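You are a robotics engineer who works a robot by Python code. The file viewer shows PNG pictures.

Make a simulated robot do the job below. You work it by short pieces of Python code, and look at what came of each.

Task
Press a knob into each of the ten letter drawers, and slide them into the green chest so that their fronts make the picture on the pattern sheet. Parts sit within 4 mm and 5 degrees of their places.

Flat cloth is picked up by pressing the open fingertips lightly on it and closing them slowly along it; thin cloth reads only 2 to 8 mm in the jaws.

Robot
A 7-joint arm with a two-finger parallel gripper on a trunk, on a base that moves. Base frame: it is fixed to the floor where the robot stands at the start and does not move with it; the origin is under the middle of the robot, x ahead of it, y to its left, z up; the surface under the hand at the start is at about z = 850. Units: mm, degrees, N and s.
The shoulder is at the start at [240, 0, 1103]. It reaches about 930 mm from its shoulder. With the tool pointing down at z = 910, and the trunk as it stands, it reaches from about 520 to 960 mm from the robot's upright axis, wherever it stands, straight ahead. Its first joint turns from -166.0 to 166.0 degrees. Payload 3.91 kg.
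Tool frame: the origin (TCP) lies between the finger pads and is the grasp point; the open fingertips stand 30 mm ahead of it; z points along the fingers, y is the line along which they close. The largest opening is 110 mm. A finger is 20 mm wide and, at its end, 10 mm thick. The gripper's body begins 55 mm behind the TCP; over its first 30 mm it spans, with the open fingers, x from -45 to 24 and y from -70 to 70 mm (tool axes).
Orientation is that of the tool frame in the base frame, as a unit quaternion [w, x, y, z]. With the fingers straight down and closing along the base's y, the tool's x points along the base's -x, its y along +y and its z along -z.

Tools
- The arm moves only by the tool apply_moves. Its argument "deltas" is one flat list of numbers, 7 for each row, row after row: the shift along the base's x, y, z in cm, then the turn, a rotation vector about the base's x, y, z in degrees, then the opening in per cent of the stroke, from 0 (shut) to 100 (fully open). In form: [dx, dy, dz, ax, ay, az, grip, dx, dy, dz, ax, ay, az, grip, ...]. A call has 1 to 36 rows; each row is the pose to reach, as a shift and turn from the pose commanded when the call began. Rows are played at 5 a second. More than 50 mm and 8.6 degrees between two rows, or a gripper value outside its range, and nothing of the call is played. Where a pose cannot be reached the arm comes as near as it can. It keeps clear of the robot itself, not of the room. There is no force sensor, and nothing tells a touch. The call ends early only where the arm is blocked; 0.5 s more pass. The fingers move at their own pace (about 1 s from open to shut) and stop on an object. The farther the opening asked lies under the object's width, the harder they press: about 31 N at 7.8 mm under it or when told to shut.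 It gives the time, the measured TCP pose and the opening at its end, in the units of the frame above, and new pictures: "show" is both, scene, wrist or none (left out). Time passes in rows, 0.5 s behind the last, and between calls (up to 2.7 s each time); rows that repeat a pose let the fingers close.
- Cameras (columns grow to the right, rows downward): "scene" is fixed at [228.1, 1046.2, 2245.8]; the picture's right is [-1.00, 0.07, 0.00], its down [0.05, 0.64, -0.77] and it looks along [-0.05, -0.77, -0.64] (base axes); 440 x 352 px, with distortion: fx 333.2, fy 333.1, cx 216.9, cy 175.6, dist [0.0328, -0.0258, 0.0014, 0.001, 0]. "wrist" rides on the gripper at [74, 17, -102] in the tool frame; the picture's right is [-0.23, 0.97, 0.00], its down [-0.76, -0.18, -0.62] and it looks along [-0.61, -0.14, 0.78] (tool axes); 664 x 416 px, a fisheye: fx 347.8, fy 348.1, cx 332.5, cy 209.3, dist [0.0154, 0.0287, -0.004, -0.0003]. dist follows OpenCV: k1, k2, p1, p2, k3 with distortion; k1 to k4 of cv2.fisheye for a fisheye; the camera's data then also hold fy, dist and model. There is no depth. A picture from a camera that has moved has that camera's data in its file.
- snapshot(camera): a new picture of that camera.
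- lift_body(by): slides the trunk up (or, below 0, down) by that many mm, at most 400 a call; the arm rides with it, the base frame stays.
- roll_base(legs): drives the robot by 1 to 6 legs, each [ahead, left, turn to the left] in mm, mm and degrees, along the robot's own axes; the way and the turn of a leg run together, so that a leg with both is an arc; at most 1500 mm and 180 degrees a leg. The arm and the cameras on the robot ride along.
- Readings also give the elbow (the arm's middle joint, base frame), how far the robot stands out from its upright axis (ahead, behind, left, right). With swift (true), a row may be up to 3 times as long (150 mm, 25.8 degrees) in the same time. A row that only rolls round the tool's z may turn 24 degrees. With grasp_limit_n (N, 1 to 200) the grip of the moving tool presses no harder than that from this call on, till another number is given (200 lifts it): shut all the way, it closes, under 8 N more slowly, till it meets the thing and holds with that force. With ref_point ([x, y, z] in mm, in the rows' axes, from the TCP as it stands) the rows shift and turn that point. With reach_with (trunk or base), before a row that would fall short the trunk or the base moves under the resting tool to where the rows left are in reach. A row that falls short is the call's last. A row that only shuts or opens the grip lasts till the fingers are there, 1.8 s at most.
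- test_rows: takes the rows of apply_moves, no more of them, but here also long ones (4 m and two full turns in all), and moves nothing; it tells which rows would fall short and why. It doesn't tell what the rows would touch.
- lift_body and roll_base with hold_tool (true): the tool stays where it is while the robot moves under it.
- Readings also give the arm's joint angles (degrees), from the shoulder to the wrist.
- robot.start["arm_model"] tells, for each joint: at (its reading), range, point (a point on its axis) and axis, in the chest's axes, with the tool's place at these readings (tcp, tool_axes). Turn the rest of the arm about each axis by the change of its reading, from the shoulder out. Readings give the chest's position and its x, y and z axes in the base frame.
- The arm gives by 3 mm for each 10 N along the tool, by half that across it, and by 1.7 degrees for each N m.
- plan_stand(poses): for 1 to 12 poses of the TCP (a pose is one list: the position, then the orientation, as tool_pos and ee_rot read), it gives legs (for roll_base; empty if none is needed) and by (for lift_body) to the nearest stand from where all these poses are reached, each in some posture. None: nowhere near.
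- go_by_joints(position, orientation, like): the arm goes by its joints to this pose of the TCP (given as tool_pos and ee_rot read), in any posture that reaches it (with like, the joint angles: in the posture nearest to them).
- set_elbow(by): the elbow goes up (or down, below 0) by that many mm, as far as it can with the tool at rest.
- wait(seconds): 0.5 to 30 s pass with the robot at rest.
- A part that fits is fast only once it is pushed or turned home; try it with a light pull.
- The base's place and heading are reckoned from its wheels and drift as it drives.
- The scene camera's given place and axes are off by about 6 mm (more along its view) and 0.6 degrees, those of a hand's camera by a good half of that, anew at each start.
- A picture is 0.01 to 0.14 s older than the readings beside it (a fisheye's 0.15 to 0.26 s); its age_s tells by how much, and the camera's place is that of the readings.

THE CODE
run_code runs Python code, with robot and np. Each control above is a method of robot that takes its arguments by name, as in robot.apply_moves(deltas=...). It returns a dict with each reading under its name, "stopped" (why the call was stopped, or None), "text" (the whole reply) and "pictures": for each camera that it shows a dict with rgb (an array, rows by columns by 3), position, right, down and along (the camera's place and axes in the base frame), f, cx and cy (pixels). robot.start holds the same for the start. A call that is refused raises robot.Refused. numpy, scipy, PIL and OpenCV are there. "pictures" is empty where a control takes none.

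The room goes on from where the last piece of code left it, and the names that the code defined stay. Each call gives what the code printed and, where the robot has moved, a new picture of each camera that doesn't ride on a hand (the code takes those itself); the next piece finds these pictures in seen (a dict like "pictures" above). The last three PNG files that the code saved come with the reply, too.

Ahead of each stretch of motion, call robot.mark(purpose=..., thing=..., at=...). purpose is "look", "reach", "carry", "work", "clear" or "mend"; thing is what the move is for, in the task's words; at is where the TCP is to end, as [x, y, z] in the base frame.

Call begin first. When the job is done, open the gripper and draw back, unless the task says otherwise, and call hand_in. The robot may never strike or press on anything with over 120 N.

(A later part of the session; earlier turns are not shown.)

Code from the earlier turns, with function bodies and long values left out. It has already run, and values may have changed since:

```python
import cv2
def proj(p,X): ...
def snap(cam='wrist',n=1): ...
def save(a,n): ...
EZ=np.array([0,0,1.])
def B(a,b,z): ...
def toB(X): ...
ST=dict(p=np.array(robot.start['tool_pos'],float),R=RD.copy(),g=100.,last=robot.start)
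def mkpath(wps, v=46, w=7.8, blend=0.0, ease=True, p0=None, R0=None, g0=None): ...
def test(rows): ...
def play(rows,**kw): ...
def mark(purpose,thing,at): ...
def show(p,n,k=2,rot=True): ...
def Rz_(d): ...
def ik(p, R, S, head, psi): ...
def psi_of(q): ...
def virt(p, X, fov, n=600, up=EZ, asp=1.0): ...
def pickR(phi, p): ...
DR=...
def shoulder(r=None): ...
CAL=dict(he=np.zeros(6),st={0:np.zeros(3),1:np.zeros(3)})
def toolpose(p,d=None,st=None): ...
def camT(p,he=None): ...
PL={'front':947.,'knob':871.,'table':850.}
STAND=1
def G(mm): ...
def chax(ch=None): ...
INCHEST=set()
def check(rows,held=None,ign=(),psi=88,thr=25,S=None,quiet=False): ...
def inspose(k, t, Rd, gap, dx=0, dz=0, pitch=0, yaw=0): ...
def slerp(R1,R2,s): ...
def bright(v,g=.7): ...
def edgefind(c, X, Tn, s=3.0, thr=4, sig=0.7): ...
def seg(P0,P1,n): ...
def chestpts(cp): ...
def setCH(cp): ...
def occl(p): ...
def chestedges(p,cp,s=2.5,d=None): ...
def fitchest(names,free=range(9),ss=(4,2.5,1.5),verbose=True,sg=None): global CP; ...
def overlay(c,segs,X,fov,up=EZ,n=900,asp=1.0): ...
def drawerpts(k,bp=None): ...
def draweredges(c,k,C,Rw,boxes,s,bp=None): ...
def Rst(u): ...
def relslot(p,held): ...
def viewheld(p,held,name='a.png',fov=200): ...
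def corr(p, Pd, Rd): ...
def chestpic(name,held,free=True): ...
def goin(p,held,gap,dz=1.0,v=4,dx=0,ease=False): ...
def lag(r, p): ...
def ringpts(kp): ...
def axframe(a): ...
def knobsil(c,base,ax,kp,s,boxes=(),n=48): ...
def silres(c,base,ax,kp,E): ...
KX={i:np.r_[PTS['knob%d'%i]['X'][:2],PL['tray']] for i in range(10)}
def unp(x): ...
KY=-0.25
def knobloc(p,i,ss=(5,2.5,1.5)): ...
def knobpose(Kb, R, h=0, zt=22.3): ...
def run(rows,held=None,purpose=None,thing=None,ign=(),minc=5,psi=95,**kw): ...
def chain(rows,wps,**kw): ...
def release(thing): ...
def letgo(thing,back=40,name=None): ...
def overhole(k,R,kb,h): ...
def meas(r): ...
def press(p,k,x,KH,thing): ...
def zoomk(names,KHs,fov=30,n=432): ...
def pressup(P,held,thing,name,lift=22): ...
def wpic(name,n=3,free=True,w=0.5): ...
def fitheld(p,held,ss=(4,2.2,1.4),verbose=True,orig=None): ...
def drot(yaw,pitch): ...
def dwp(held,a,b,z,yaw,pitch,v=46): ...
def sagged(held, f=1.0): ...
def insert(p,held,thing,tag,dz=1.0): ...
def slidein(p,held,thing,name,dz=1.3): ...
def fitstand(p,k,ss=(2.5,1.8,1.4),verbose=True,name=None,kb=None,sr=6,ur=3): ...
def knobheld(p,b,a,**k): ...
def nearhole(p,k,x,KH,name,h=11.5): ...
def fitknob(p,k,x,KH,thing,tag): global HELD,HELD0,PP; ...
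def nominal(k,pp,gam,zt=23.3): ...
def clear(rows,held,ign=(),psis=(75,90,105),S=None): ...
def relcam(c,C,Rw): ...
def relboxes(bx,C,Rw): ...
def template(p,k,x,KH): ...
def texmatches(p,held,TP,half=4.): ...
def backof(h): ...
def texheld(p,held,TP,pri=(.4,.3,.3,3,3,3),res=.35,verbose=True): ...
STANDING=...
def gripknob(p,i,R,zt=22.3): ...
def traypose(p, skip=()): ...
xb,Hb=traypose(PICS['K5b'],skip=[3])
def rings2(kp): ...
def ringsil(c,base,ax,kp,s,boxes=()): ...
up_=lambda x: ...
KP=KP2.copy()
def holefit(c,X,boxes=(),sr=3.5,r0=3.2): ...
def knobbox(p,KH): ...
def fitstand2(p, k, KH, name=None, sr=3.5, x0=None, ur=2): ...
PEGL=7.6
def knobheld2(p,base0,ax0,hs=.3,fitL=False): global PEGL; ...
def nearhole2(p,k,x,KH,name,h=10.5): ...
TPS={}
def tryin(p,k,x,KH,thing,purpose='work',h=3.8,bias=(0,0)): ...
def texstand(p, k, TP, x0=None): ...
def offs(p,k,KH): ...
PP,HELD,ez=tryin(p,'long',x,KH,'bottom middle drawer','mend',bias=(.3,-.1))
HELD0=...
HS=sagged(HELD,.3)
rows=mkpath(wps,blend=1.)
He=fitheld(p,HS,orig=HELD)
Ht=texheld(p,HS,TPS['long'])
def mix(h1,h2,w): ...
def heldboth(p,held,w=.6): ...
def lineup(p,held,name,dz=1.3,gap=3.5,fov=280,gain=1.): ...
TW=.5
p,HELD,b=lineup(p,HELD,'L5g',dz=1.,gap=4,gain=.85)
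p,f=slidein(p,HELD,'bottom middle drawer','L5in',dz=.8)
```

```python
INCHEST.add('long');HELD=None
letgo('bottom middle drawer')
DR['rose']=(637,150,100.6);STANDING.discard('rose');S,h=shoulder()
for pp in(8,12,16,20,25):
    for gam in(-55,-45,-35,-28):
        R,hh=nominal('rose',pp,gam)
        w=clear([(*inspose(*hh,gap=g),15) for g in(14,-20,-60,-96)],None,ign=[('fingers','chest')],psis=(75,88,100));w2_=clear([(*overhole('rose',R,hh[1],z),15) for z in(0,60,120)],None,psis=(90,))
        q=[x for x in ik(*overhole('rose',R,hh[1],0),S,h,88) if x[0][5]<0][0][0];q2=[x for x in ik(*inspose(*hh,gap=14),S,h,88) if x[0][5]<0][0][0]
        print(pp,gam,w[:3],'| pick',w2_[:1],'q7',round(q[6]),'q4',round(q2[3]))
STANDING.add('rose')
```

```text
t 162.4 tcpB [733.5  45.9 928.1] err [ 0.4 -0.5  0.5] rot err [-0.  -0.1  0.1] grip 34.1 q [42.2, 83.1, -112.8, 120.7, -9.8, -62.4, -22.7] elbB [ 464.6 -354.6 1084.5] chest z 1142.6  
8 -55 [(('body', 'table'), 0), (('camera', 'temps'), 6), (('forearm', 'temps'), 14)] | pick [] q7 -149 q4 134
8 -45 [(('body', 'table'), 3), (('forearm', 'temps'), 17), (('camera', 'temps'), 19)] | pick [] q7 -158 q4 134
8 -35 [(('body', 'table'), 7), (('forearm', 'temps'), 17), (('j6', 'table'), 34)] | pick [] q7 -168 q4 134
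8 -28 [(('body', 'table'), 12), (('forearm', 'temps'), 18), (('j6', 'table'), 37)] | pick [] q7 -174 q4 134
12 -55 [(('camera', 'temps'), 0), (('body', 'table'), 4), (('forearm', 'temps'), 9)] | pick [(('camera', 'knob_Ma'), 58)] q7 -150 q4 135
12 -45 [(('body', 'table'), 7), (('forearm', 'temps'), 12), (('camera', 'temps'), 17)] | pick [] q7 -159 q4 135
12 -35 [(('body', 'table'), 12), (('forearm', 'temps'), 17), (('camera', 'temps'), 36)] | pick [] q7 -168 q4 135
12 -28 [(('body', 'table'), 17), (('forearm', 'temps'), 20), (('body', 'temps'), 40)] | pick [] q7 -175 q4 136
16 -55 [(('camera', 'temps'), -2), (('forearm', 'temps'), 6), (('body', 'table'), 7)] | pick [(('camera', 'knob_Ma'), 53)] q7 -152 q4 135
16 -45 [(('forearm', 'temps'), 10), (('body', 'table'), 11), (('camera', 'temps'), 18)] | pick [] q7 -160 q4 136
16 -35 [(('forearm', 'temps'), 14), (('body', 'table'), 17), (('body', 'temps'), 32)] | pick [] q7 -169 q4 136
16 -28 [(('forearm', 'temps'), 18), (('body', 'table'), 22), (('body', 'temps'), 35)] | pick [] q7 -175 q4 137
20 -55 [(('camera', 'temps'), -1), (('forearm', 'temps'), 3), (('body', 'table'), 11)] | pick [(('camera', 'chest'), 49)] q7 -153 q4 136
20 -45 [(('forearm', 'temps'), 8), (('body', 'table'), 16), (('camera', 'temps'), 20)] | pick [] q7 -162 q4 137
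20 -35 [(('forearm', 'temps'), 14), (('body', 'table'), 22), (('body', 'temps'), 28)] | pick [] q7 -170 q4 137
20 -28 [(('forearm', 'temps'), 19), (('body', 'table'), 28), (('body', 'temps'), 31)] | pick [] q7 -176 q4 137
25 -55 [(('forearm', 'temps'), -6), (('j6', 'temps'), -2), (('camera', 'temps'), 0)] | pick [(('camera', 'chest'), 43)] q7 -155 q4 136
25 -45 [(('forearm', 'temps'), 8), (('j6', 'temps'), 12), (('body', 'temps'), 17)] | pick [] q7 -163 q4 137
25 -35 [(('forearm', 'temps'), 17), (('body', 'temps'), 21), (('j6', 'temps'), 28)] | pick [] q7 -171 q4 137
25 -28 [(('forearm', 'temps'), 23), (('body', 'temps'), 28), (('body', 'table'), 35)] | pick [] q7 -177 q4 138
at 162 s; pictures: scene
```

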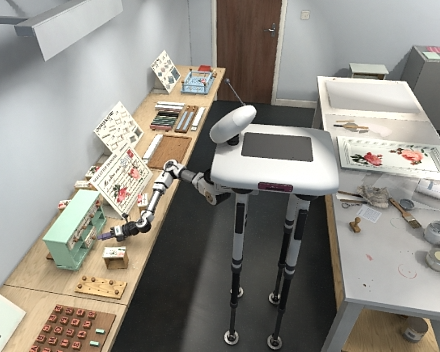

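```python
R,hh=nominal('rose',18,-45);STANDING.discard('rose')
for psi in(70,80,88,100): print(psi,clear([(*inspose(*hh,gap=g),15) for g in(14,-20,-60,-96)],None,ign=[('fingers','chest')],psis=(psi,))[:4])
STANDING.add('rose')
KX[1]=Hb(xb,1);KX[2]=Hb(xb,2);KX[1][2]=KX[2][2]=PL['tray']
R0=ST['R'];P0=ST['p'];Rk=pickR(18,18);Pk,_=knobpose(KX[2],Rk,36,23.3)
rows=mkpath([(P0+B(-20,-3,45),slerp(R0,Rk,.1),G(36)),(B(690,90,1040),slerp(R0,Rk,.42),G(36)),(B(650,230,1040),slerp(R0,Rk,.9),G(36)),(Pk+B(2,-2,45),Rk,G(36)),(Pk,Rk,G(36),35)],blend=.8)
run(rows,None,'reach','knob',minc=10,psi=88)
p=wpic('K6a');show(p,'a.png',rot=False);xt,H_=traypose(p);print(toB(knobloc(p,2)[0]),toB(H_(xt,2)))
```

```text
70 [(('body', 'table'), 13), (('camera', 'temps'), 19), (('forearm', 'temps'), 22), (('j6', 'temps'), 26)]
80 [(('body', 'table'), 13), (('forearm', 'temps'), 15), (('camera', 'temps'), 19), (('j6', 'temps'), 26)]
88 [(('forearm', 'temps'), 11), (('body', 'table'), 13), (('camera', 'temps'), 19), (('j6', 'temps'), 26)]
100 [(('forearm', 'temps'), 9), (('body', 'table'), 13), (('camera', 'temps'), 19), (('j6', 'temps'), 26)]
17 rows; near: {('fingers', 'tray'): (20, 16)} 
 q min [ -10.   81. -110.   59.   -7. -101. -128.] max [ 46.  99. -83. 126. 107. -57. -28.]
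t 166.4 tcpB [628.1 264.5 935.6] err [ 0.2 -0.5  1.4] rot err [ 0.3 -0.  -0.2] grip 36.1 q [-10.4, 94.7, -101.6, 59.4, 114.2, -93.7, -129.5] elbB [ 525.2  -37.1 1170.7] chest z 1148.7  
tray holes [0, 3] [620.54, 262.68, 863.45, -1.37, 3.19] sd [0.23, 0.07, 0.28, 0.11, 0.04]
[621.  262.6 864.1] [620.5 262.7 863.5]
at 167 s; pictures: scene, a.png
```

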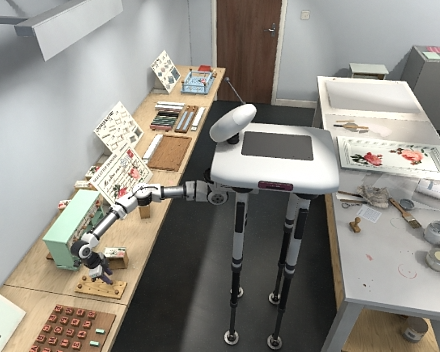

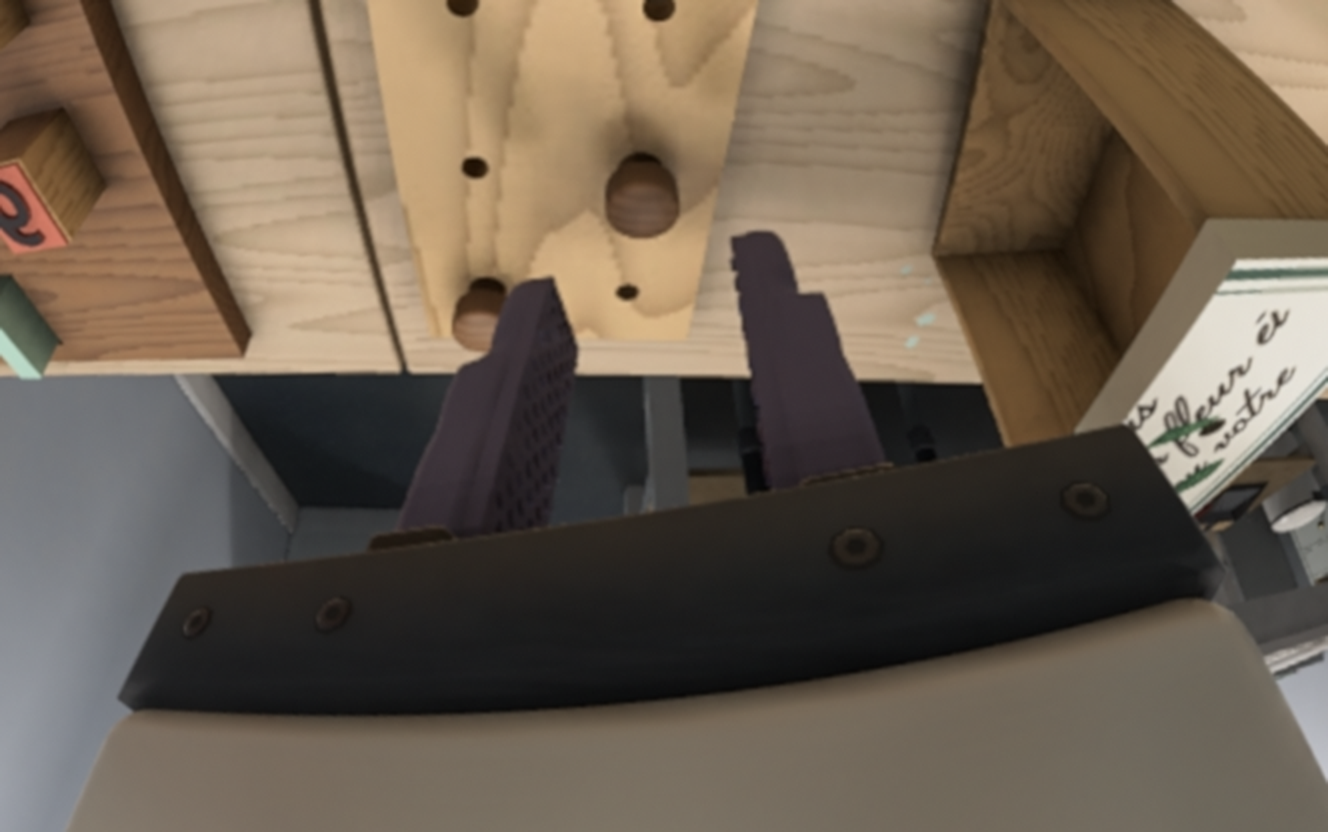

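```python
print(clear([(*knobpose(KX[2],Rk,z,23.3),G(36)) for z in(20,0)],None,ign=[('fingers','tray'),('fingers','table')],psis=(88,))[:3])
def griplean(p,i,R,zt,name):
    kb,ax=gripknob(p,i,R,zt);q=wpic(name);xt,H_=traypose(q,skip=[i]);P_,R_=toolpose(q);kb2=(H_(xt,i)-P_)@R_;ax=R_.T@EZ
    print('from the tray holes',kb2.round(2).tolist());return np.array([kb2[0],KY,kb2[2]]),ax
kb,ax=griplean(p,2,Rk,23.3,'K6b');KH0=(kb,ax)
R1=pickR(DR['rose'][2]-45,18);Ph,_=overhole('rose',R1,kb,22);P0=ST['p']
rows=mkpath([(P0+[0,0,22],None,0,18),(P0+B(2,-3,105),slerp(Rk,R1,.2),0),(Ph+B(-3,50,22),slerp(Rk,R1,.8),0,35),(Ph+B(0,5,12),R1,0,30),(Ph,R1,0,15)],blend=.6)
run(rows,None,'carry','knob for the rose drawer',ign=[('fingers','tray'),('fingers','table')],minc=8,psi=88)
p=wpic('R6a');KH=knobheld2(p,*KH0);x=fitstand2(p,'rose',KH,'a.png')
def viewknob(p,KH,name='b.png'):
    v=virt(camT(p),KH[0]+KH[1]*3,36,700,up=np.array([0,0,-1.]));im=bright(v['rgb']).copy()
    for u in proj(v,KH[0]+ringpts(np.r_[KP[2:],5.15,0,2.5,-PEGL])[::2]@axframe(KH[1]).T): cv2.circle(im,(int(round(u[0])),int(round(u[1]))),1,(0,255,0),-1)
    save(im,name)
viewknob(p,KH)
```

```text
[(('body', 'rose'), 24), (('fingers', 'rose'), 54)]
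t 168.6 tcpB [628.5 264.7 897.6] err [ 0.9 -0.8  0.4] rot err [0.  0.2 0.2] grip 16.6 q [-11.5, 91.2, -103.1, 57.8, 111.9, -91.5, -130.6] elbB [ 528.2  -30.8 1152.3] chest z 1154.2  
knob base in tool [3.52, -0.26, 34.63] grip 16.6
tray holes [3, 4, 5] [620.95, 261.97, 864.19, -1.39, 3.39] sd [0.09, 0.05, 0.12, 0.06, 0.02]
from the tray holes [2.98, 0.73, 34.6]
10 rows; near: {} 
 q min [ -11.   87.  -94.   58.  100. -111. -161.] max [   4.   96.  -88.   77.  106.  -96. -129.]
t 171.5 tcpB [ 640.6  156.2 1008.8] err [-1.  -0.1 -0.6] rot err [-0.3 -0.1  0. ] grip 16.1 q [3.4, 102.6, -98.0, 77.0, 109.2, -102.5, -162.8] elbB [ 533.6 -119.7 1227.7] chest z 1151.6  
R6a knob [3.04, 0.27, 34.41] x [-0.11, 0.52, 0.05, 0.16, 6.63] [(8, -0.88), (6, -0.37), (25, -0.08)]
rose [638.52, 148.16, 953.37, 100.03] hole r 3.13 n 48 {'bt': (9, 0.47), 'fh+1': (21, 0.05), 'fh-1': (13, 0.06), 'fv+1': (12, 0.2), 'fv-1': (2, 0.35), 'lb+1': (6, 0.04), 'lt-1': (12, 0.26)}
at 172 s; pictures: scene, a.png, b.png
```

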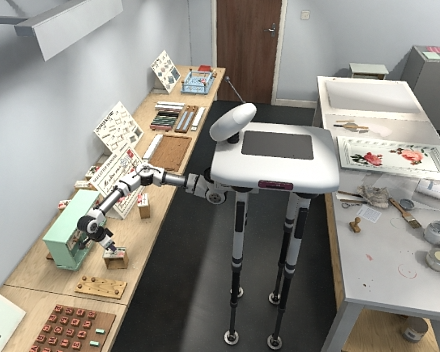

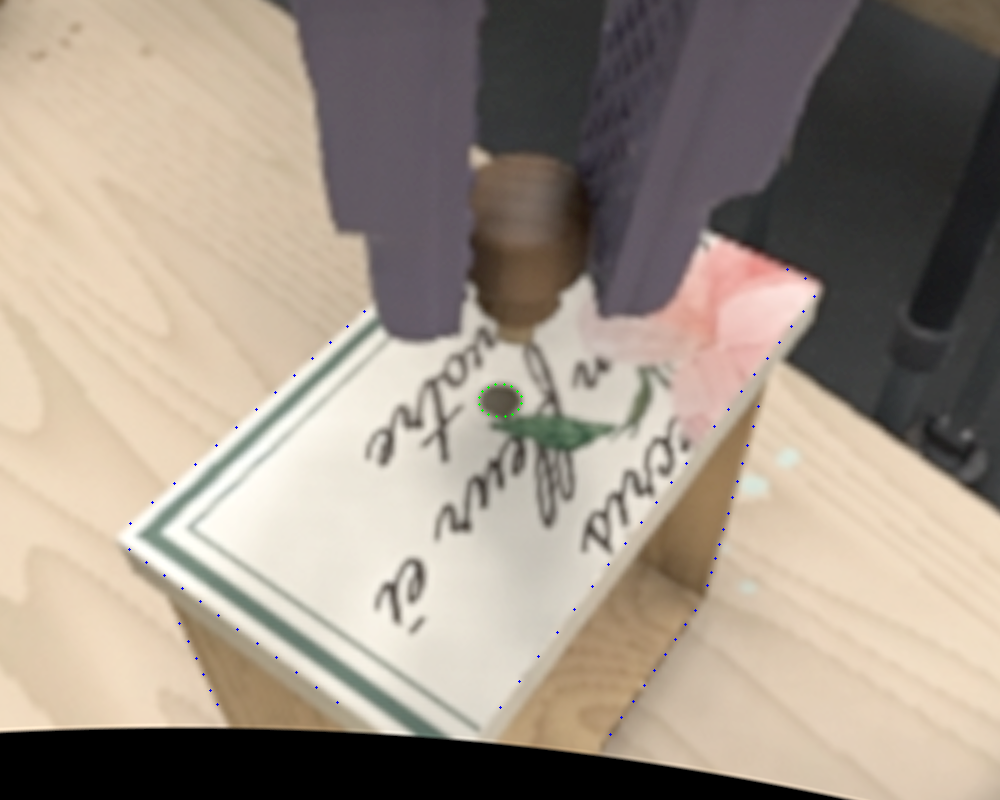

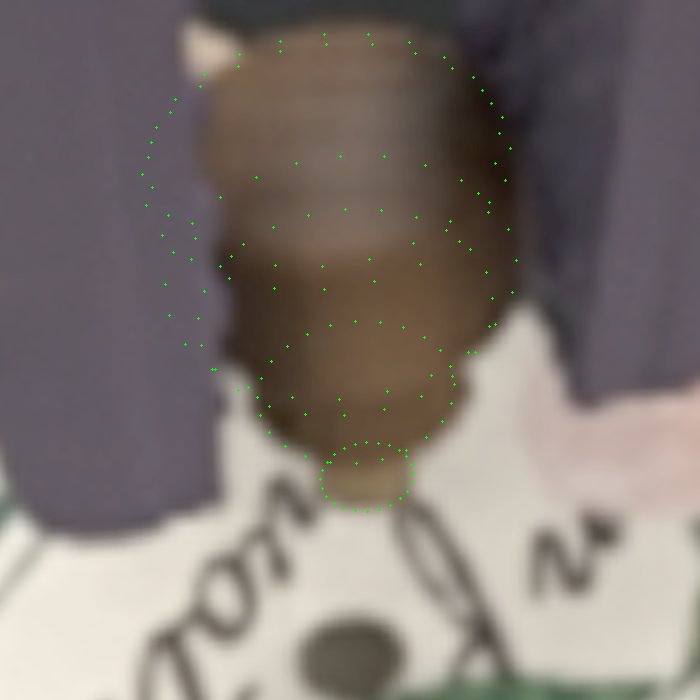

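```python
def fitknob2(p,k,x,KH,thing,tag,tol=.6):
    global HELD,HELD0,PP,XL
    TPS[k]=template(p,k,x,KH);p=nearhole2(p,k,x,KH,tag+'b',h=9.8)
    for i in range(3):
        x,d=offs(p,k,KH)
        if np.hypot(*d[:2])<tol or i==2: break
        dd=Rz_(CAL['st'][STAND][2]).T@np.r_[d[:2]*.75,min(0,d[2]+9.3)*.7]
        play([(ST['p']+dd,ST['R'],0.)]);p=wpic(tag+'b%d'%i)
    XL=x;TPS[k+'_near']=template(p,k,x,KH)
    PP,HELD,ez=tryin(p,k,x,KH,thing,bias=tuple(-.4*toB(d)[:2]))
    if ez>1.9:
        q=wpic(tag+'miss',free=False);offs(q,k,KH);viewknob(q,KH);raise RuntimeError('peg not in')
    HELD0=HELD;p,He=pressup(PP,HELD,thing,tag+'c');HELD=heldboth(p,He,TW);show(p,'b.png',rot=False);return p
p=fitknob2(p,'rose',x,KH,'rose drawer','R6')
```

```text
hole - knob [  1.5  -1.6 -22. ]
t 172.9 tcpB [643.1 154.5 997. ] err [-0.  -0.2 -0.2] rot err [-0.1 -0.  -0.1] grip 16.1 q [3.6, 101.4, -98.4, 77.0, 108.1, -101.8, -162.9] elbB [ 535.4 -125.8 1218.5] chest z 1151.7  
R6b hole - knob [-0.38, -0.16, -9.56] z 953.43
hole - knob [-0.23, -0.09, -9.56]
t 174.4 tcpB [642.9 153.9 990.2] err [ 0.1 -0.7 -1.3] rot err [-0.2 -0.1 -0.1] grip 16.1 q [3.5, 100.9, -98.6, 77.1, 107.7, -101.5, -162.8] elbB [ 535.9 -123.7 1214.5] chest z 1151.7  
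held up by -0.4
t 175.2 tcpB [640.9 155.4 985.6] err [-2.   0.8  3.4] rot err [-0.1 -0.2 -0.2] grip 16.1 q [3.6, 100.3, -98.7, 77.2, 107.2, -101.3, -162.7] elbB [ 535.8 -124.4 1213.2] chest z 1152.5  
pressed, held up by 3.8 seat height -1.7
t 176.4 tcpB [ 642.5  153.9 1010.6] err [-0.3 -0.7  0.9] rot err [-0.1 -0.1 -0.1] grip 16.1 q [3.6, 102.5, -97.5, 76.7, 109.0, -103.0, -163.0] elbB [ 533.7 -128.  1222.9] chest z 1150.0  
held change [0.18, -0.33, -0.08, -0.42, -0.44, 0.54] {'bt': (11, -0.04), 'fh+1': (22, 0.32), 'fh-1': (10, -0.05), 'fv+1': (13, 0.78), 'fv-1': (1, 0.42), 'lb+1': (11, -0.06), 'lt-1': (10, 0.11)}
tex n 19280 res 0.16 [-0.05, -0.26, -0.25, -0.36, -0.03, -0.06] sd [0.02, 0.02, 0.05, 0.07, 0.12, 0.03]
held change [0.07, -0.08, -0.1, 0.08, 0.13, -0.09] {'bt': (11, 0.02), 'fh+1': (24, 0.06), 'fh-1': (10, -0.11), 'fv+1': (16, 0.19), 'fv-1': (1, -0.01), 'lb+1': (11, -0.06), 'lt-1': (12, 0.09)}
  back: edges - print [0.06, 0.47, 0.08]
at 177 s; pictures: scene, b.png
```

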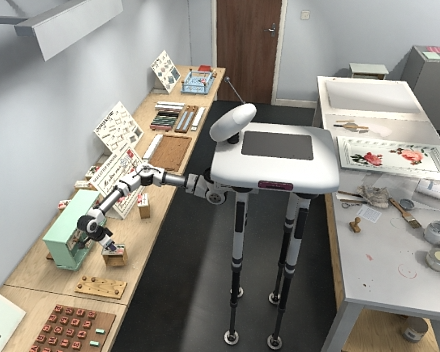

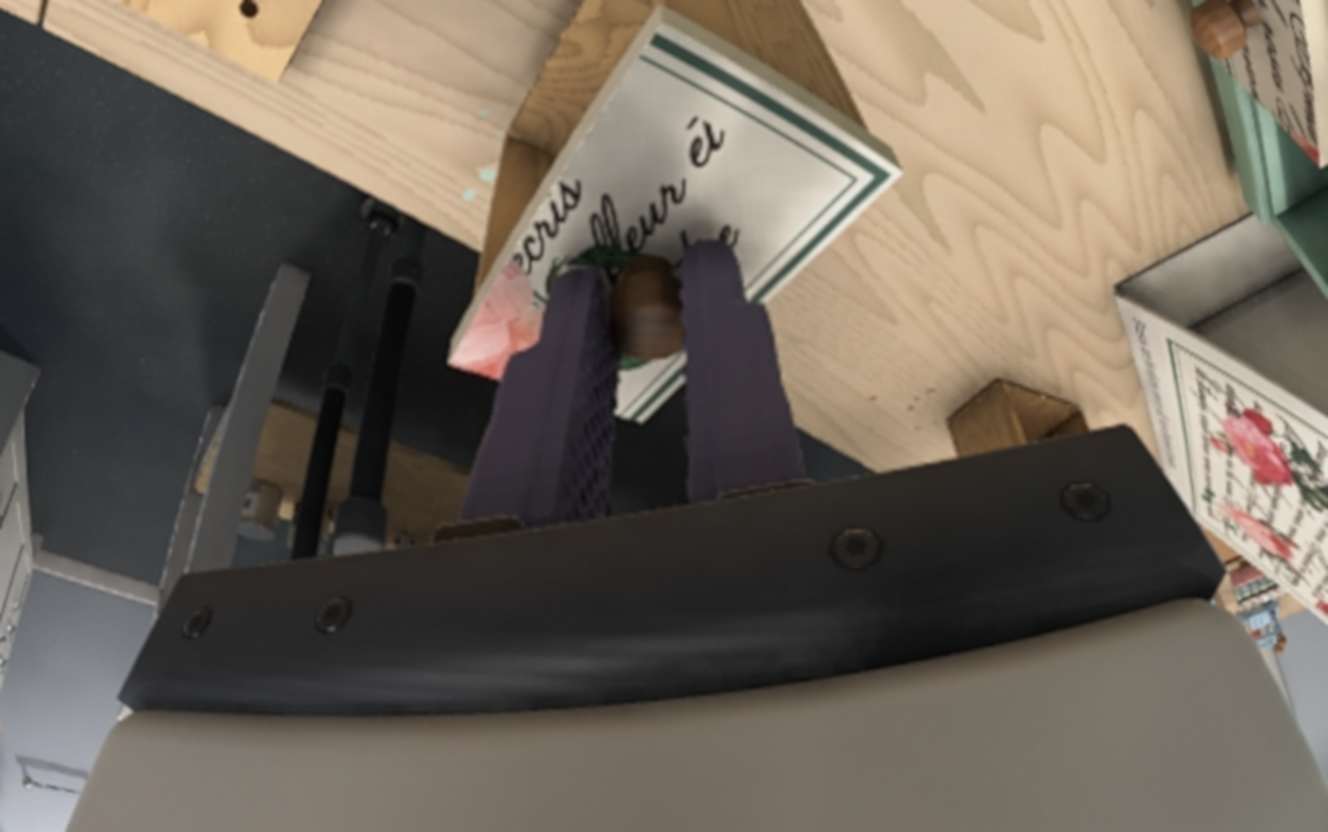

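```python
HS=sagged(HELD,.45);Pi,Ri=inspose(*HS,gap=16,dz=1.5)
wps=[dwp(HELD,640,120,995,70,5),dwp(HELD,650,55,995,32,25),dwp(HELD,666,-5,972,8,58),dwp(HELD,680,-38,938,0,83),(Pi,Ri,0,20)]
rows=mkpath(wps,blend=1.)
print(clear(rows,HELD,psis=(70,88,105))[:7])
run(rows,HELD,'carry','rose drawer',psi=88,minc=8)
p=chestpic('R6d',HS);HELD=heldboth(p,HS,TW);relslot(p,HELD);viewheld(p,HELD,'a.png',300);print('psi',psi_of(ST['last']['joint angles']))
```

```text
[(('held', 'chest'), 9), (('body', 'table'), 13), (('held', 'knob_long'), 19), (('held', 'table'), 24), (('camera', 'temps'), 33), (('camera', 'chest'), 46), (('body', 'temps'), 47)]
21 rows; near: {('held', 'chest'): (9, 20), ('held', 'knob_long'): (19, 17), ('body', 'table'): (13, 20)} 
 q min [   4.   80. -122.   77.  -23. -110. -160.] max [ 61.  97. -84. 141. 109. -62. -34.]
t 181.5 tcpB [656.6 -50.6 926.5] err [0.2 0.6 0.3] rot err [0.2 0.3 0. ] grip 16.1 q [62.3, 76.1, -121.4, 135.1, -24.2, -67.5, -37.3] elbB [ 368.7 -428.4 1052.1] chest z 1158.2  
chest [812.42, 54.27, 1010.0, -1.39, 103.81, 59.95, 6.08, 6.35, 60.0]
  R6d 84 mad 0.17 [-0.14, 0.84, -0.23, -0.01, 0.02, 0.04]
tex n 19166 res 0.16 [0.19, 0.02, 0.17, -0.01, -0.67, 0.24] sd [0.02, 0.01, 0.05, 0.07, 0.11, 0.03]
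held change [-0.38, 0.22, 0.13, 0.02, 0.76, -0.44] {'bt': (11, -0.0), 'fh+1': (24, -0.07), 'fh-1': (8, 0.23), 'fv+1': (16, -0.0), 'fv-1': (1, -0.05), 'lb+1': (11, -0.01), 'lt-1': (12, -1.04)}
  back: edges - print [0.76, 0.87, -0.01]
back (right,up,out) [-2.07, 0.36, 16.29] front [-1.5, 0.64, 120.23] rot(pitch,yaw,roll) [-0.15, 0.31, -0.31]
psi 92.1208499609279
at 182 s; pictures: scene, a.png
```

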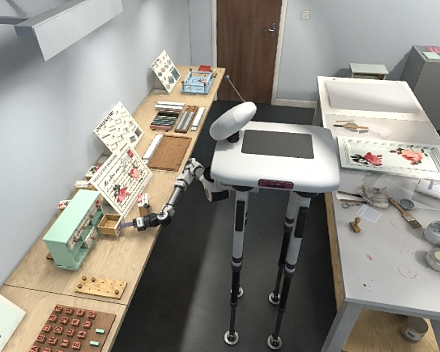

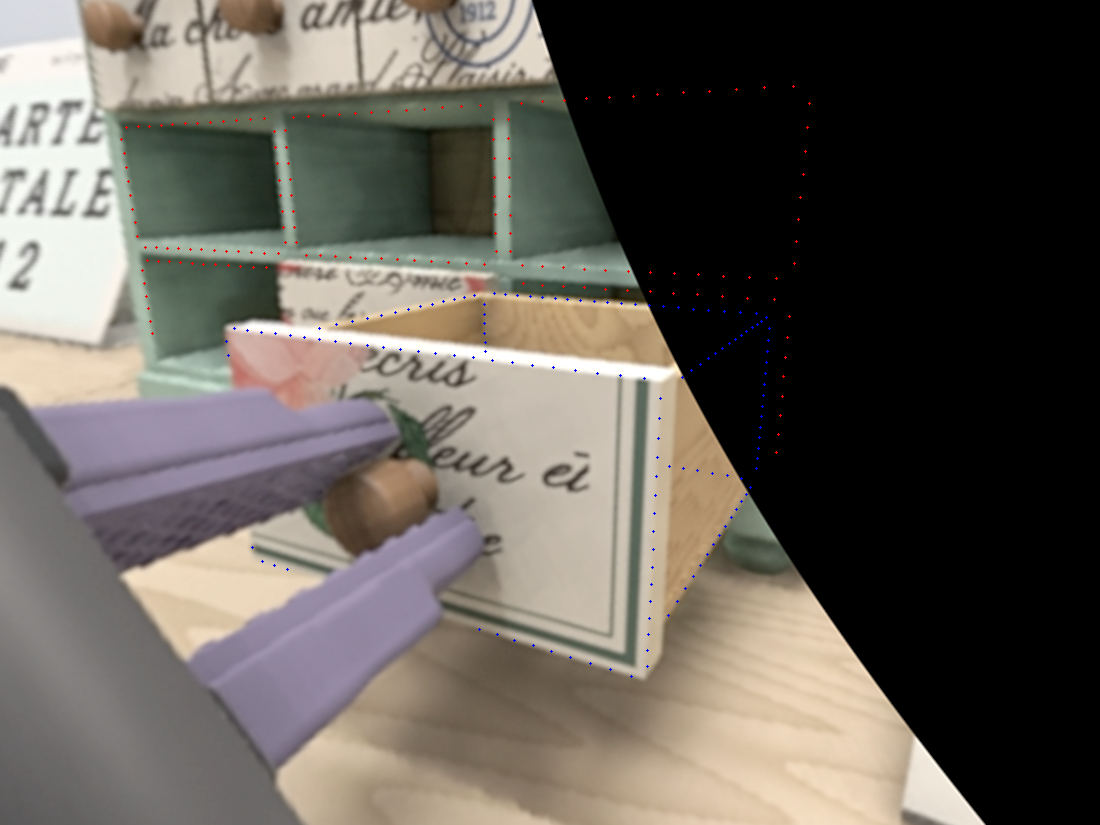

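```python
def insert(p,held,thing,tag,dz=.9):
    mark('carry',thing+' into its opening',inspose(*held,gap=3)[0])
    for i,g in enumerate((4,2.8,1.8)):
        p,held,b=lineup(p,held,tag+'l%d'%i,dz=dz,gap=g,gain=.85)
        if abs(b[0])<.9 and abs(b[1]-dz)<1.4: break
    else: raise RuntimeError('not lined up')
    globals()['HELD']=held
    q,f=slidein(p,held,thing,tag+'in',dz=dz);show(q,'b.png',rot=False);return q,held,f
p,HELD,f=insert(p,HELD,'rose drawer','R6')
```

```text
t 183.1 tcpB [668.9 -52.9 924.7] err [ 0.3 -0.3 -1.6] rot err [0.2 0.1 0.3] grip 16.1 q [61.7, 76.5, -120.4, 133.2, -23.5, -66.1, -37.2] elbB [ 371.1 -426.4 1057.2] chest z 1158.2  
chest [812.42, 54.27, 1010.0, -1.39, 103.81, 59.95, 6.08, 6.35, 60.0]
  R6l0 100 mad 0.16 [-0.08, 0.68, -0.68, -0.15, 0.07, 0.06]
tex n 19154 res 0.16 [0.2, -0.11, -0.08, 0.0, -0.42, 0.23] sd [0.02, 0.01, 0.04, 0.06, 0.11, 0.03]
held change [-0.35, 0.24, 0.12, 0.04, 0.74, -0.41] {'bt': (12, -0.08), 'fh+1': (24, -0.05), 'fh-1': (8, 0.25), 'fv+1': (16, 0.09), 'fv-1': (1, -0.03), 'lb+1': (11, -0.02), 'lt-1': (11, -0.47)}
  back: edges - print [0.73, 0.86, -0.01]
back (right,up,out) [-0.07, -0.25, 3.5] front [0.57, 0.2, 107.44] rot(pitch,yaw,roll) [-0.25, 0.36, 0.32]
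t 184.5 tcpB [678.3 -51.5 925.7] err [-0.8  0.5 -1.2] rot err [-0.1  0.1  0.3] grip 16.1 q [60.6, 76.1, -119.4, 131.6, -23.2, -66.0, -37.2] elbB [ 379.6 -422.4 1051.7] chest z 1158.2  
lag [-0.7  0.5  1.1]
t 186.3 tcpB [767.1 -54.2 926. ] err [-2.4  0.1  0. ] rot err [-0.1  0.1  0.3] grip 16.1 q [54.3, 76.8, -112.8, 116.9, -18.2, -56.2, -35.9] elbB [ 411.6 -400.6 1060.8] chest z 1158.2  
lag [-0.2  1.7  2.7]
chest [812.42, 54.27, 1010.0, -1.39, 103.81, 59.95, 6.08, 6.35, 60.0]
  R6in 68 mad 0.15 [0.08, 0.99, 0.46, -0.08, 0.02, 0.01]
back (right,up,out) [-0.61, 1.77, -95.66] front [-0.88, 1.45, 8.29] rot(pitch,yaw,roll) [0.18, -0.15, 0.17]
at 187 s; pictures: scene, a.png, b.png
```

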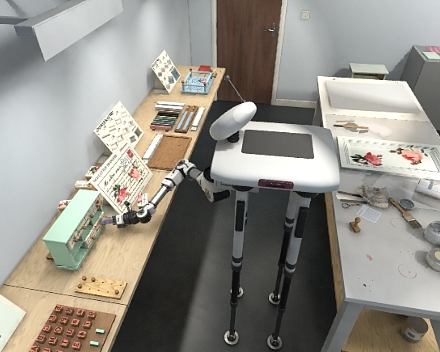

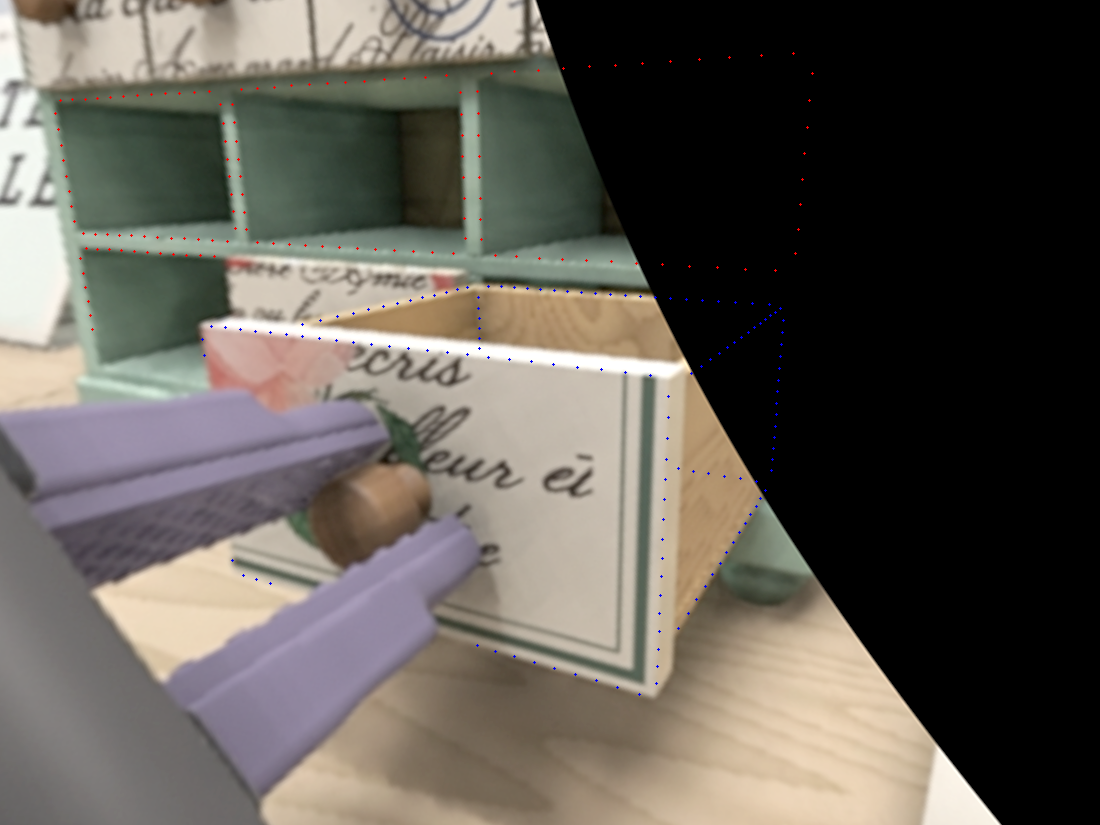

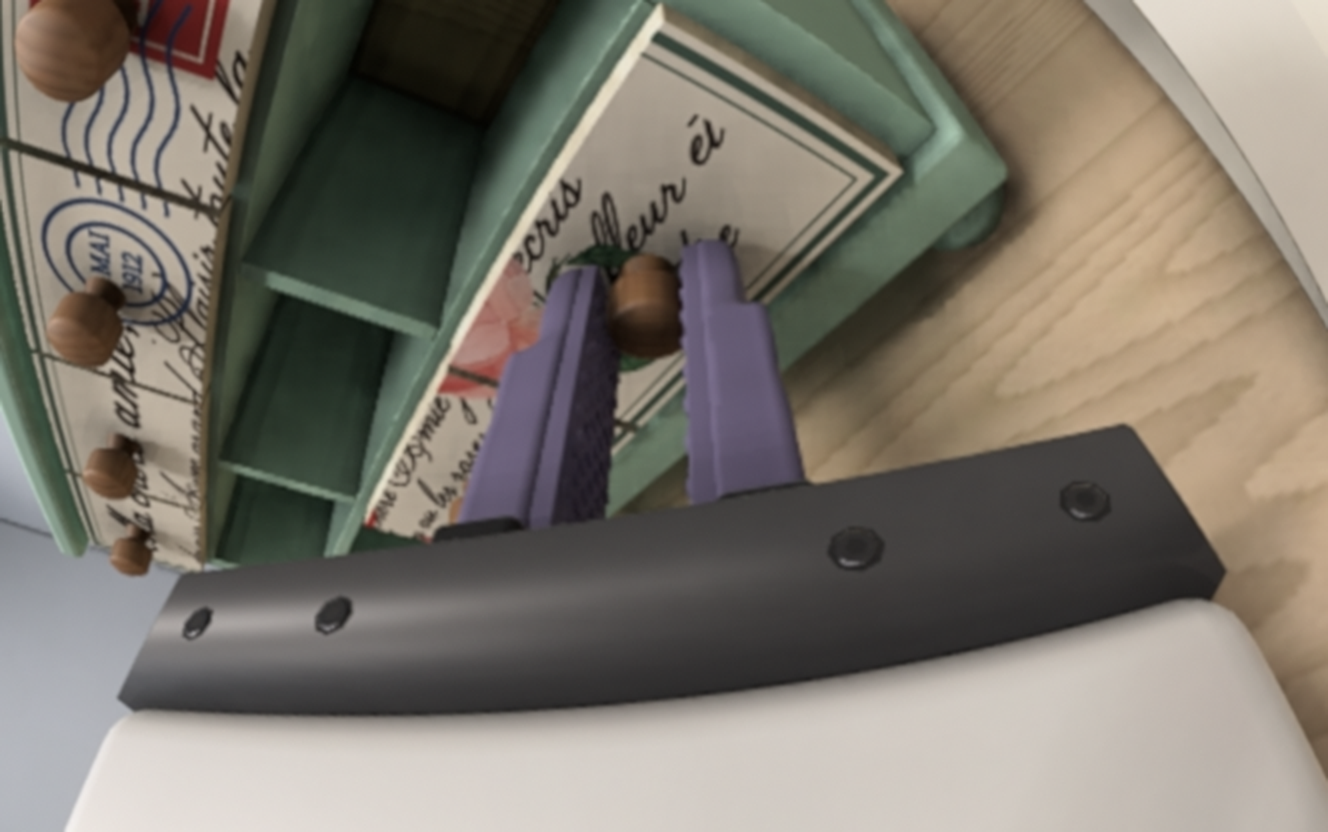

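```python
import inspect
from PIL import Image
sp=snap('scene',4)
im=Image.fromarray(np.clip(sp['rgb'],0,255).astype(np.uint8)).resize((1320,1056),Image.BICUBIC);im.save('a.png')
```

```text
at 187 s; pictures: a.png
```

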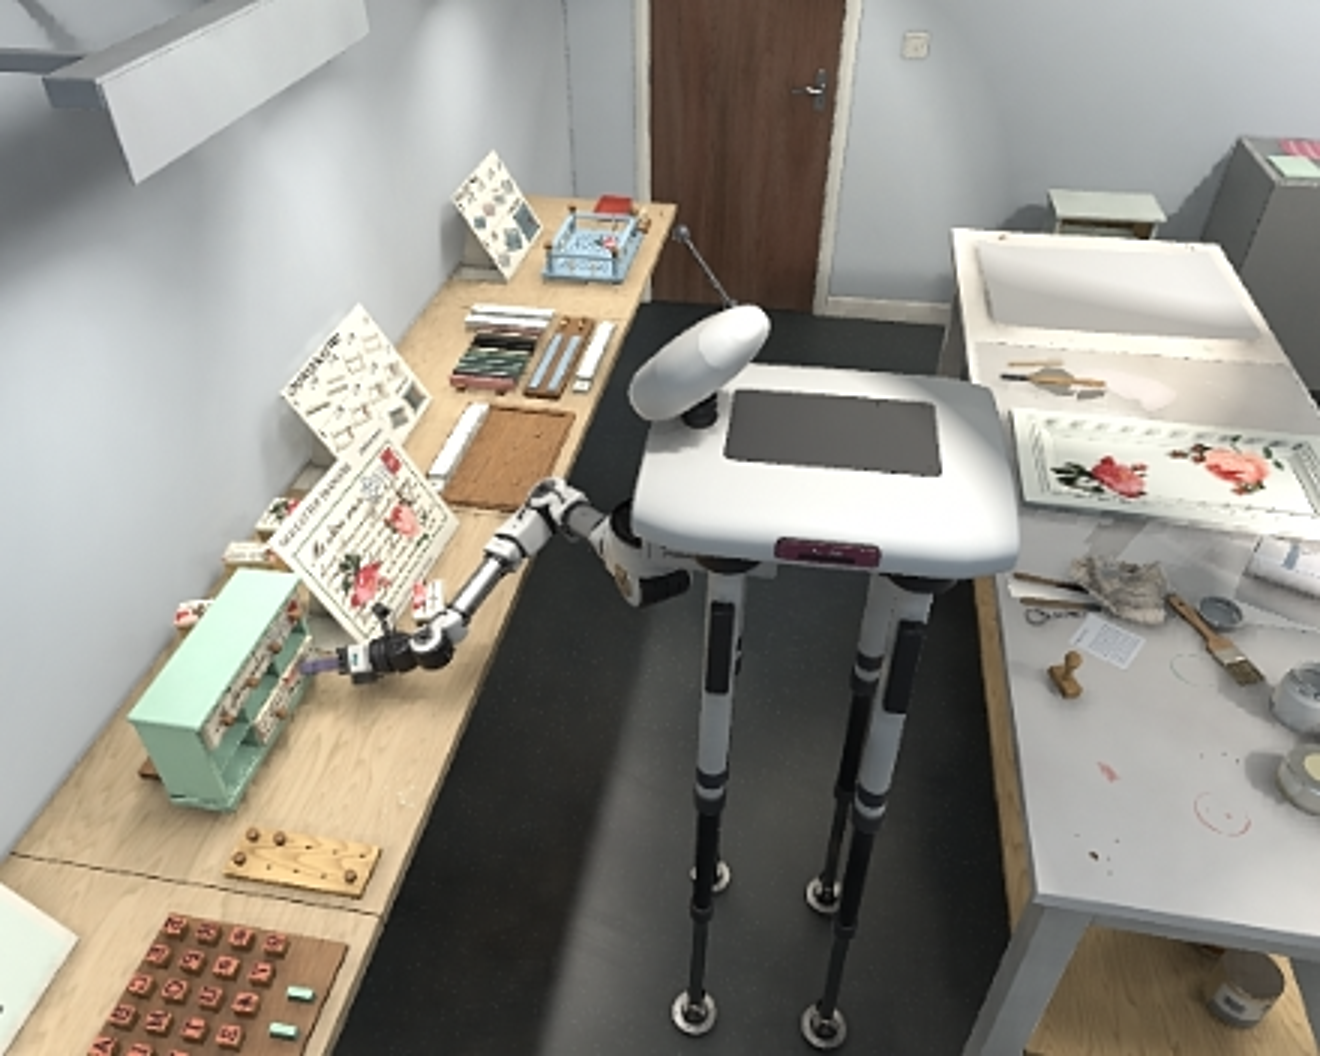

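```python
INCHEST.add('rose');HELD=None
k='temps';S,hd=shoulder()
def qat(P,R,psi=90,S_=None):
    L=[x for x in ik(P,R,S if S_ is None else S_,hd,psi) if x[0][5]<0]
    return (L[0][0].round(0).tolist(),round(L[0][2])) if L else None
sv=set(STANDING)
for pp in (0,6,10,14):
  for gam in (-40,-25,-10,0):
    R,h=nominal(k,pp,gam)
    a=knobpose(KX[1],R,0,23.3);b=overhole(k,R,h[1],0);c=inspose(*h,gap=16);d=inspose(*h,gap=-96)
    STANDING.discard(k)
    cl=clear([(c[0],c[1],15),(d[0],d[1],15)],None,ign=('knob_temps',))[:2]
    STANDING.add(k)
    cl2=clear([(b[0],b[1],15)]*2,None,ign=('temps',))[:2]
    print(pp,gam,[None if qat(*x) is None else qat(*x)[1] for x in (a,b,c,d)],cl,cl2)
```

```text
0 -40 [29, 23, 8, 26] [(('body', 'table'), -4), (('fingers', 'chest'), 7)] []
0 -25 [29, 23, 8, 26] [(('body', 'table'), 3), (('fingers', 'chest'), 7)] []
0 -10 [29, 23, 8, 26] [(('fingers', 'chest'), 7), (('j6', 'table'), 8)] []
0 0 [29, 20, 8, 26] [(('fingers', 'chest'), 7), (('j6', 'table'), 8)] []
6 -40 [31, 20, 13, 31] [(('body', 'table'), 3), (('fingers', 'chest'), 6)] []
6 -25 [29, 19, 11, 29] [(('fingers', 'chest'), 6), (('body', 'table'), 11)] []
6 -10 [28, 18, 10, 28] [(('fingers', 'chest'), 6), (('body', 'tray'), 16)] []
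6 0 [27, 17, 9, 27] [(('fingers', 'chest'), 6), (('body', 'tray'), 15)] []
10 -40 [32, 18, 16, 34] [(('fingers', 'chest'), 6), (('body', 'table'), 7)] []
10 -25 [29, 16, 14, 32] [(('fingers', 'chest'), 6), (('body', 'table'), 16)] []
10 -10 [26, 15, 12, 29] [(('fingers', 'chest'), 6), (('body', 'tray'), 21)] []
10 0 [25, 14, 10, 28] [(('fingers', 'chest'), 6), (('body', 'tray'), 17)] []
14 -40 [32, 16, 20, 38] [(('fingers', 'chest'), 5), (('body', 'table'), 12)] []
14 -25 [28, 14, 17, 35] [(('fingers', 'chest'), 5), (('body', 'table'), 22)] []
14 -10 [25, 12, 14, 31] [(('fingers', 'chest'), 5), (('body', 'tray'), 27)] []
14 0 [22, 10, 11, 29] [(('fingers', 'chest'), 5), (('body', 'tray'), 20)] []
at 187 s; pictures: none, as the robot has not moved
```

```python
k='temps';pp,gam=10,-25
R,h=nominal(k,pp,gam);RK=R
n_,r_=chax();P0=ST['p'].copy()
Ph,Rh=knobpose(KX[1],R,36,23.3)
rows0=mkpath([(P0,ST['R'],G(30))])
rows1=chain(rows0,[(P0-n_*45,None,G(34),30),(B(660,90,985),slerp(ST['R'],Rh,.45),G(36)),(Ph+[0,0,22],Rh,G(36)),(Ph,Rh,G(36),25)],blend=.8)
print(clear(rows1[3:],None)[:6]);check(rows1,None,ign=('knob_rose',),psi=95)
test(rows1)
```

```text
[(('body', 'table'), 15), (('fingers', 'tray'), 21), (('fingers', 'knob_rose'), 23), (('camera', 'temps'), 25), (('body', 'temps'), 35), (('forearm', 'temps'), 37)]
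18 rows; near: {('fingers', 'chest'): (3, 1), ('body', 'table'): (12, 0), ('forearm', 'temps'): (9, 1), ('camera', 'temps'): (25, 3), ('fingers', 'tray'): (21, 17)} 
 q min [  -9.   73. -113.   73.  -19.  -92.  -91.] max [ 58.  87. -86. 129.  95. -55. -41.]
every row is in reach
at 187 s; pictures: scene
```

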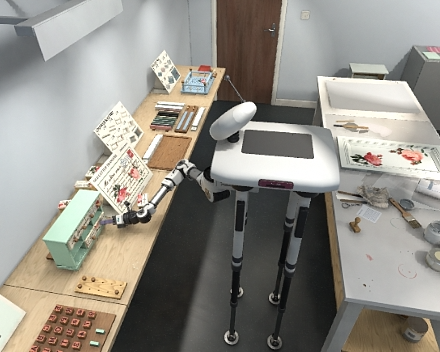

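```python
ps=psi_of(np.array(ST['last']['joint angles']));print('psi',ps)
w=check(rows1,None,ign=('knob_rose',),psi=ps+5)
assert all(v[0]>=3 for v in w.values())
mark('clear','rose drawer',rows1[3][0])
play(rows1[:1])
mark('reach','knob',Ph)
r=play(rows1[1:])
p=wpic('K7a');X,e=knobloc(p,1);print(toB(X),toB(KX[1]),e,psi_of(np.array(ST['last']['joint angles'])))
show(p,'a.png',rot=False)
```

```text
psi 89.82058747011716
18 rows; near: {('fingers', 'chest'): (3, 1), ('body', 'table'): (12, 0), ('forearm', 'temps'): (9, 1), ('camera', 'temps'): (25, 3), ('fingers', 'tray'): (21, 17)} 
 q min [  -9.   73. -113.   73.  -19.  -92.  -91.] max [ 58.  87. -86. 129.  96. -55. -40.]
t 187.5 tcpB [767.2 -54.2 926. ] err [-2.4  0.   0. ] rot err [-0.2  0.2  0.3] grip 16.7 q [54.3, 76.8, -112.8, 116.9, -18.1, -56.2, -35.9] elbB [ 411.6 -400.6 1060.8] chest z 1158.2  
t 191.6 tcpB [580.  305.2 935. ] err [-1.  -0.2 -0. ] rot err [0.1 0.  0.1] grip 35.8 q [-8.5, 90.1, -93.2, 73.4, 101.2, -87.2, -91.9] elbB [ 530.6  -47.3 1155.5] chest z 1155.7  
[577.4 305.1 864.1] [577.  305.8 864.1] 0.11850587483139918 87.31543247212066
at 192 s; pictures: scene, a.png
```

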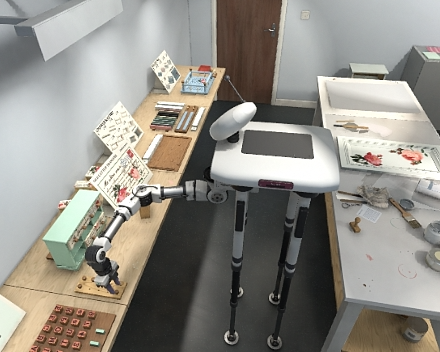

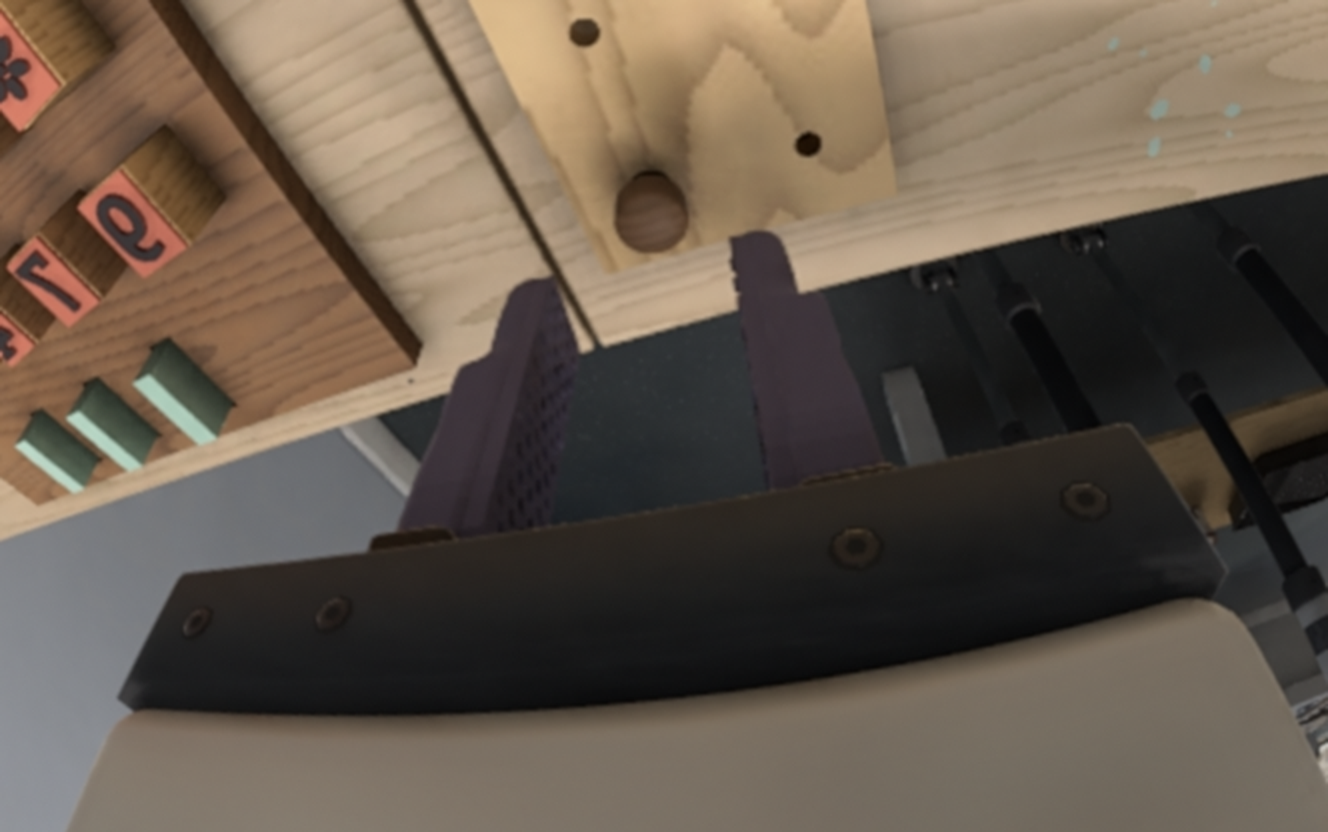

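```python
KH0=griplean(p,1,RK,23.3,'K7b');kb,ax=KH0
Po,Ro=overhole(k,RK,kb,22);P0=ST['p'].copy()
rows=mkpath([(P0+[0,0,14],None,0,10),(P0+[0,0,50],None,0,30),(B(590,120,Po[2]+18),None,0),(Po+[0,0,14],Ro,0),(Po,Ro,0,15)],blend=.6)
print(clear(rows[3:],None)[:5]);check(rows,None,psi=88);test(rows)
```

```text
t 194.0 tcpB [580.6 303.5 899.3] err [-1.4 -0.8  0. ] rot err [ 0.2 -0.2  0. ] grip 16.3 q [-8.5, 86.8, -95.2, 72.8, 98.6, -84.5, -92.6] elbB [ 532.   -50.2 1136.7] chest z 1161.6  
knob base in tool [2.68, -0.57, 35.04] grip 16.3
tray holes [0, 3] [620.56, 262.68, 863.64, -1.31, 3.37] sd [0.09, 0.05, 0.16, 0.08, 0.03]
from the tray holes [1.47, -0.76, 35.52]
[(('fingers', 'temps'), 26), (('fingers', 'tray'), 48)]
17 rows; near: {('fingers', 'table'): (21, 0), ('fingers', 'tray'): (-13, 0)} 
 q min [  -9.   87.  -95.   73.   98.  -99. -130.] max [ 64.  96. -85. 109. 108. -85. -90.]
every row is in reach
at 195 s; pictures: scene
```

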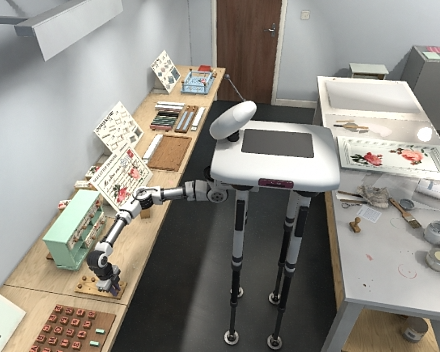

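```python
r=run(rows,None,'carry','knob',ign=('tray',),psi=88)
p=wpic('T7a');KH=knobheld2(p,*KH0);x=fitstand2(p,k,KH,'a.png');show(p,'b.png',rot=False)
P_,R_=toolpose(p);print(toB(B(*x[:3])-(P_+R_@KH[0])))
```

```text
17 rows; near: {} 
 q min [  -9.   87.  -95.   73.   98.  -99. -130.] max [ 64.  96. -85. 109. 108. -85. -90.]
t 198.4 tcpB [ 626.9 -221.6 1013.2] err [1.9 1.1 2.4] rot err [ 0.1 -0.1  0. ] grip 16.3 q [63.6, 97.2, -86.7, 105.5, 105.4, -97.8, -130.4] elbB [ 374.5 -441.3 1199.8] chest z 1154.7  
T7a knob [1.69, -0.22, 35.55] x [-0.27, 0.03, -0.26, -0.07, 6.63] [(3, 0.38), (12, 0.19), (23, -0.4)]
temps [619.99, -220.3, 953.25, 17.86] hole r 3.12 n 48 {'bt': (12, -0.79), 'fh+1': (22, -0.47), 'fh-1': (7, 0.53), 'fv+1': (16, 0.15), 'fv-1': (6, 0.07), 'lt-1': (13, 0.49)}
[ -1.7   0.4 -23.5]
at 199 s; pictures: scene, a.png, b.png
```

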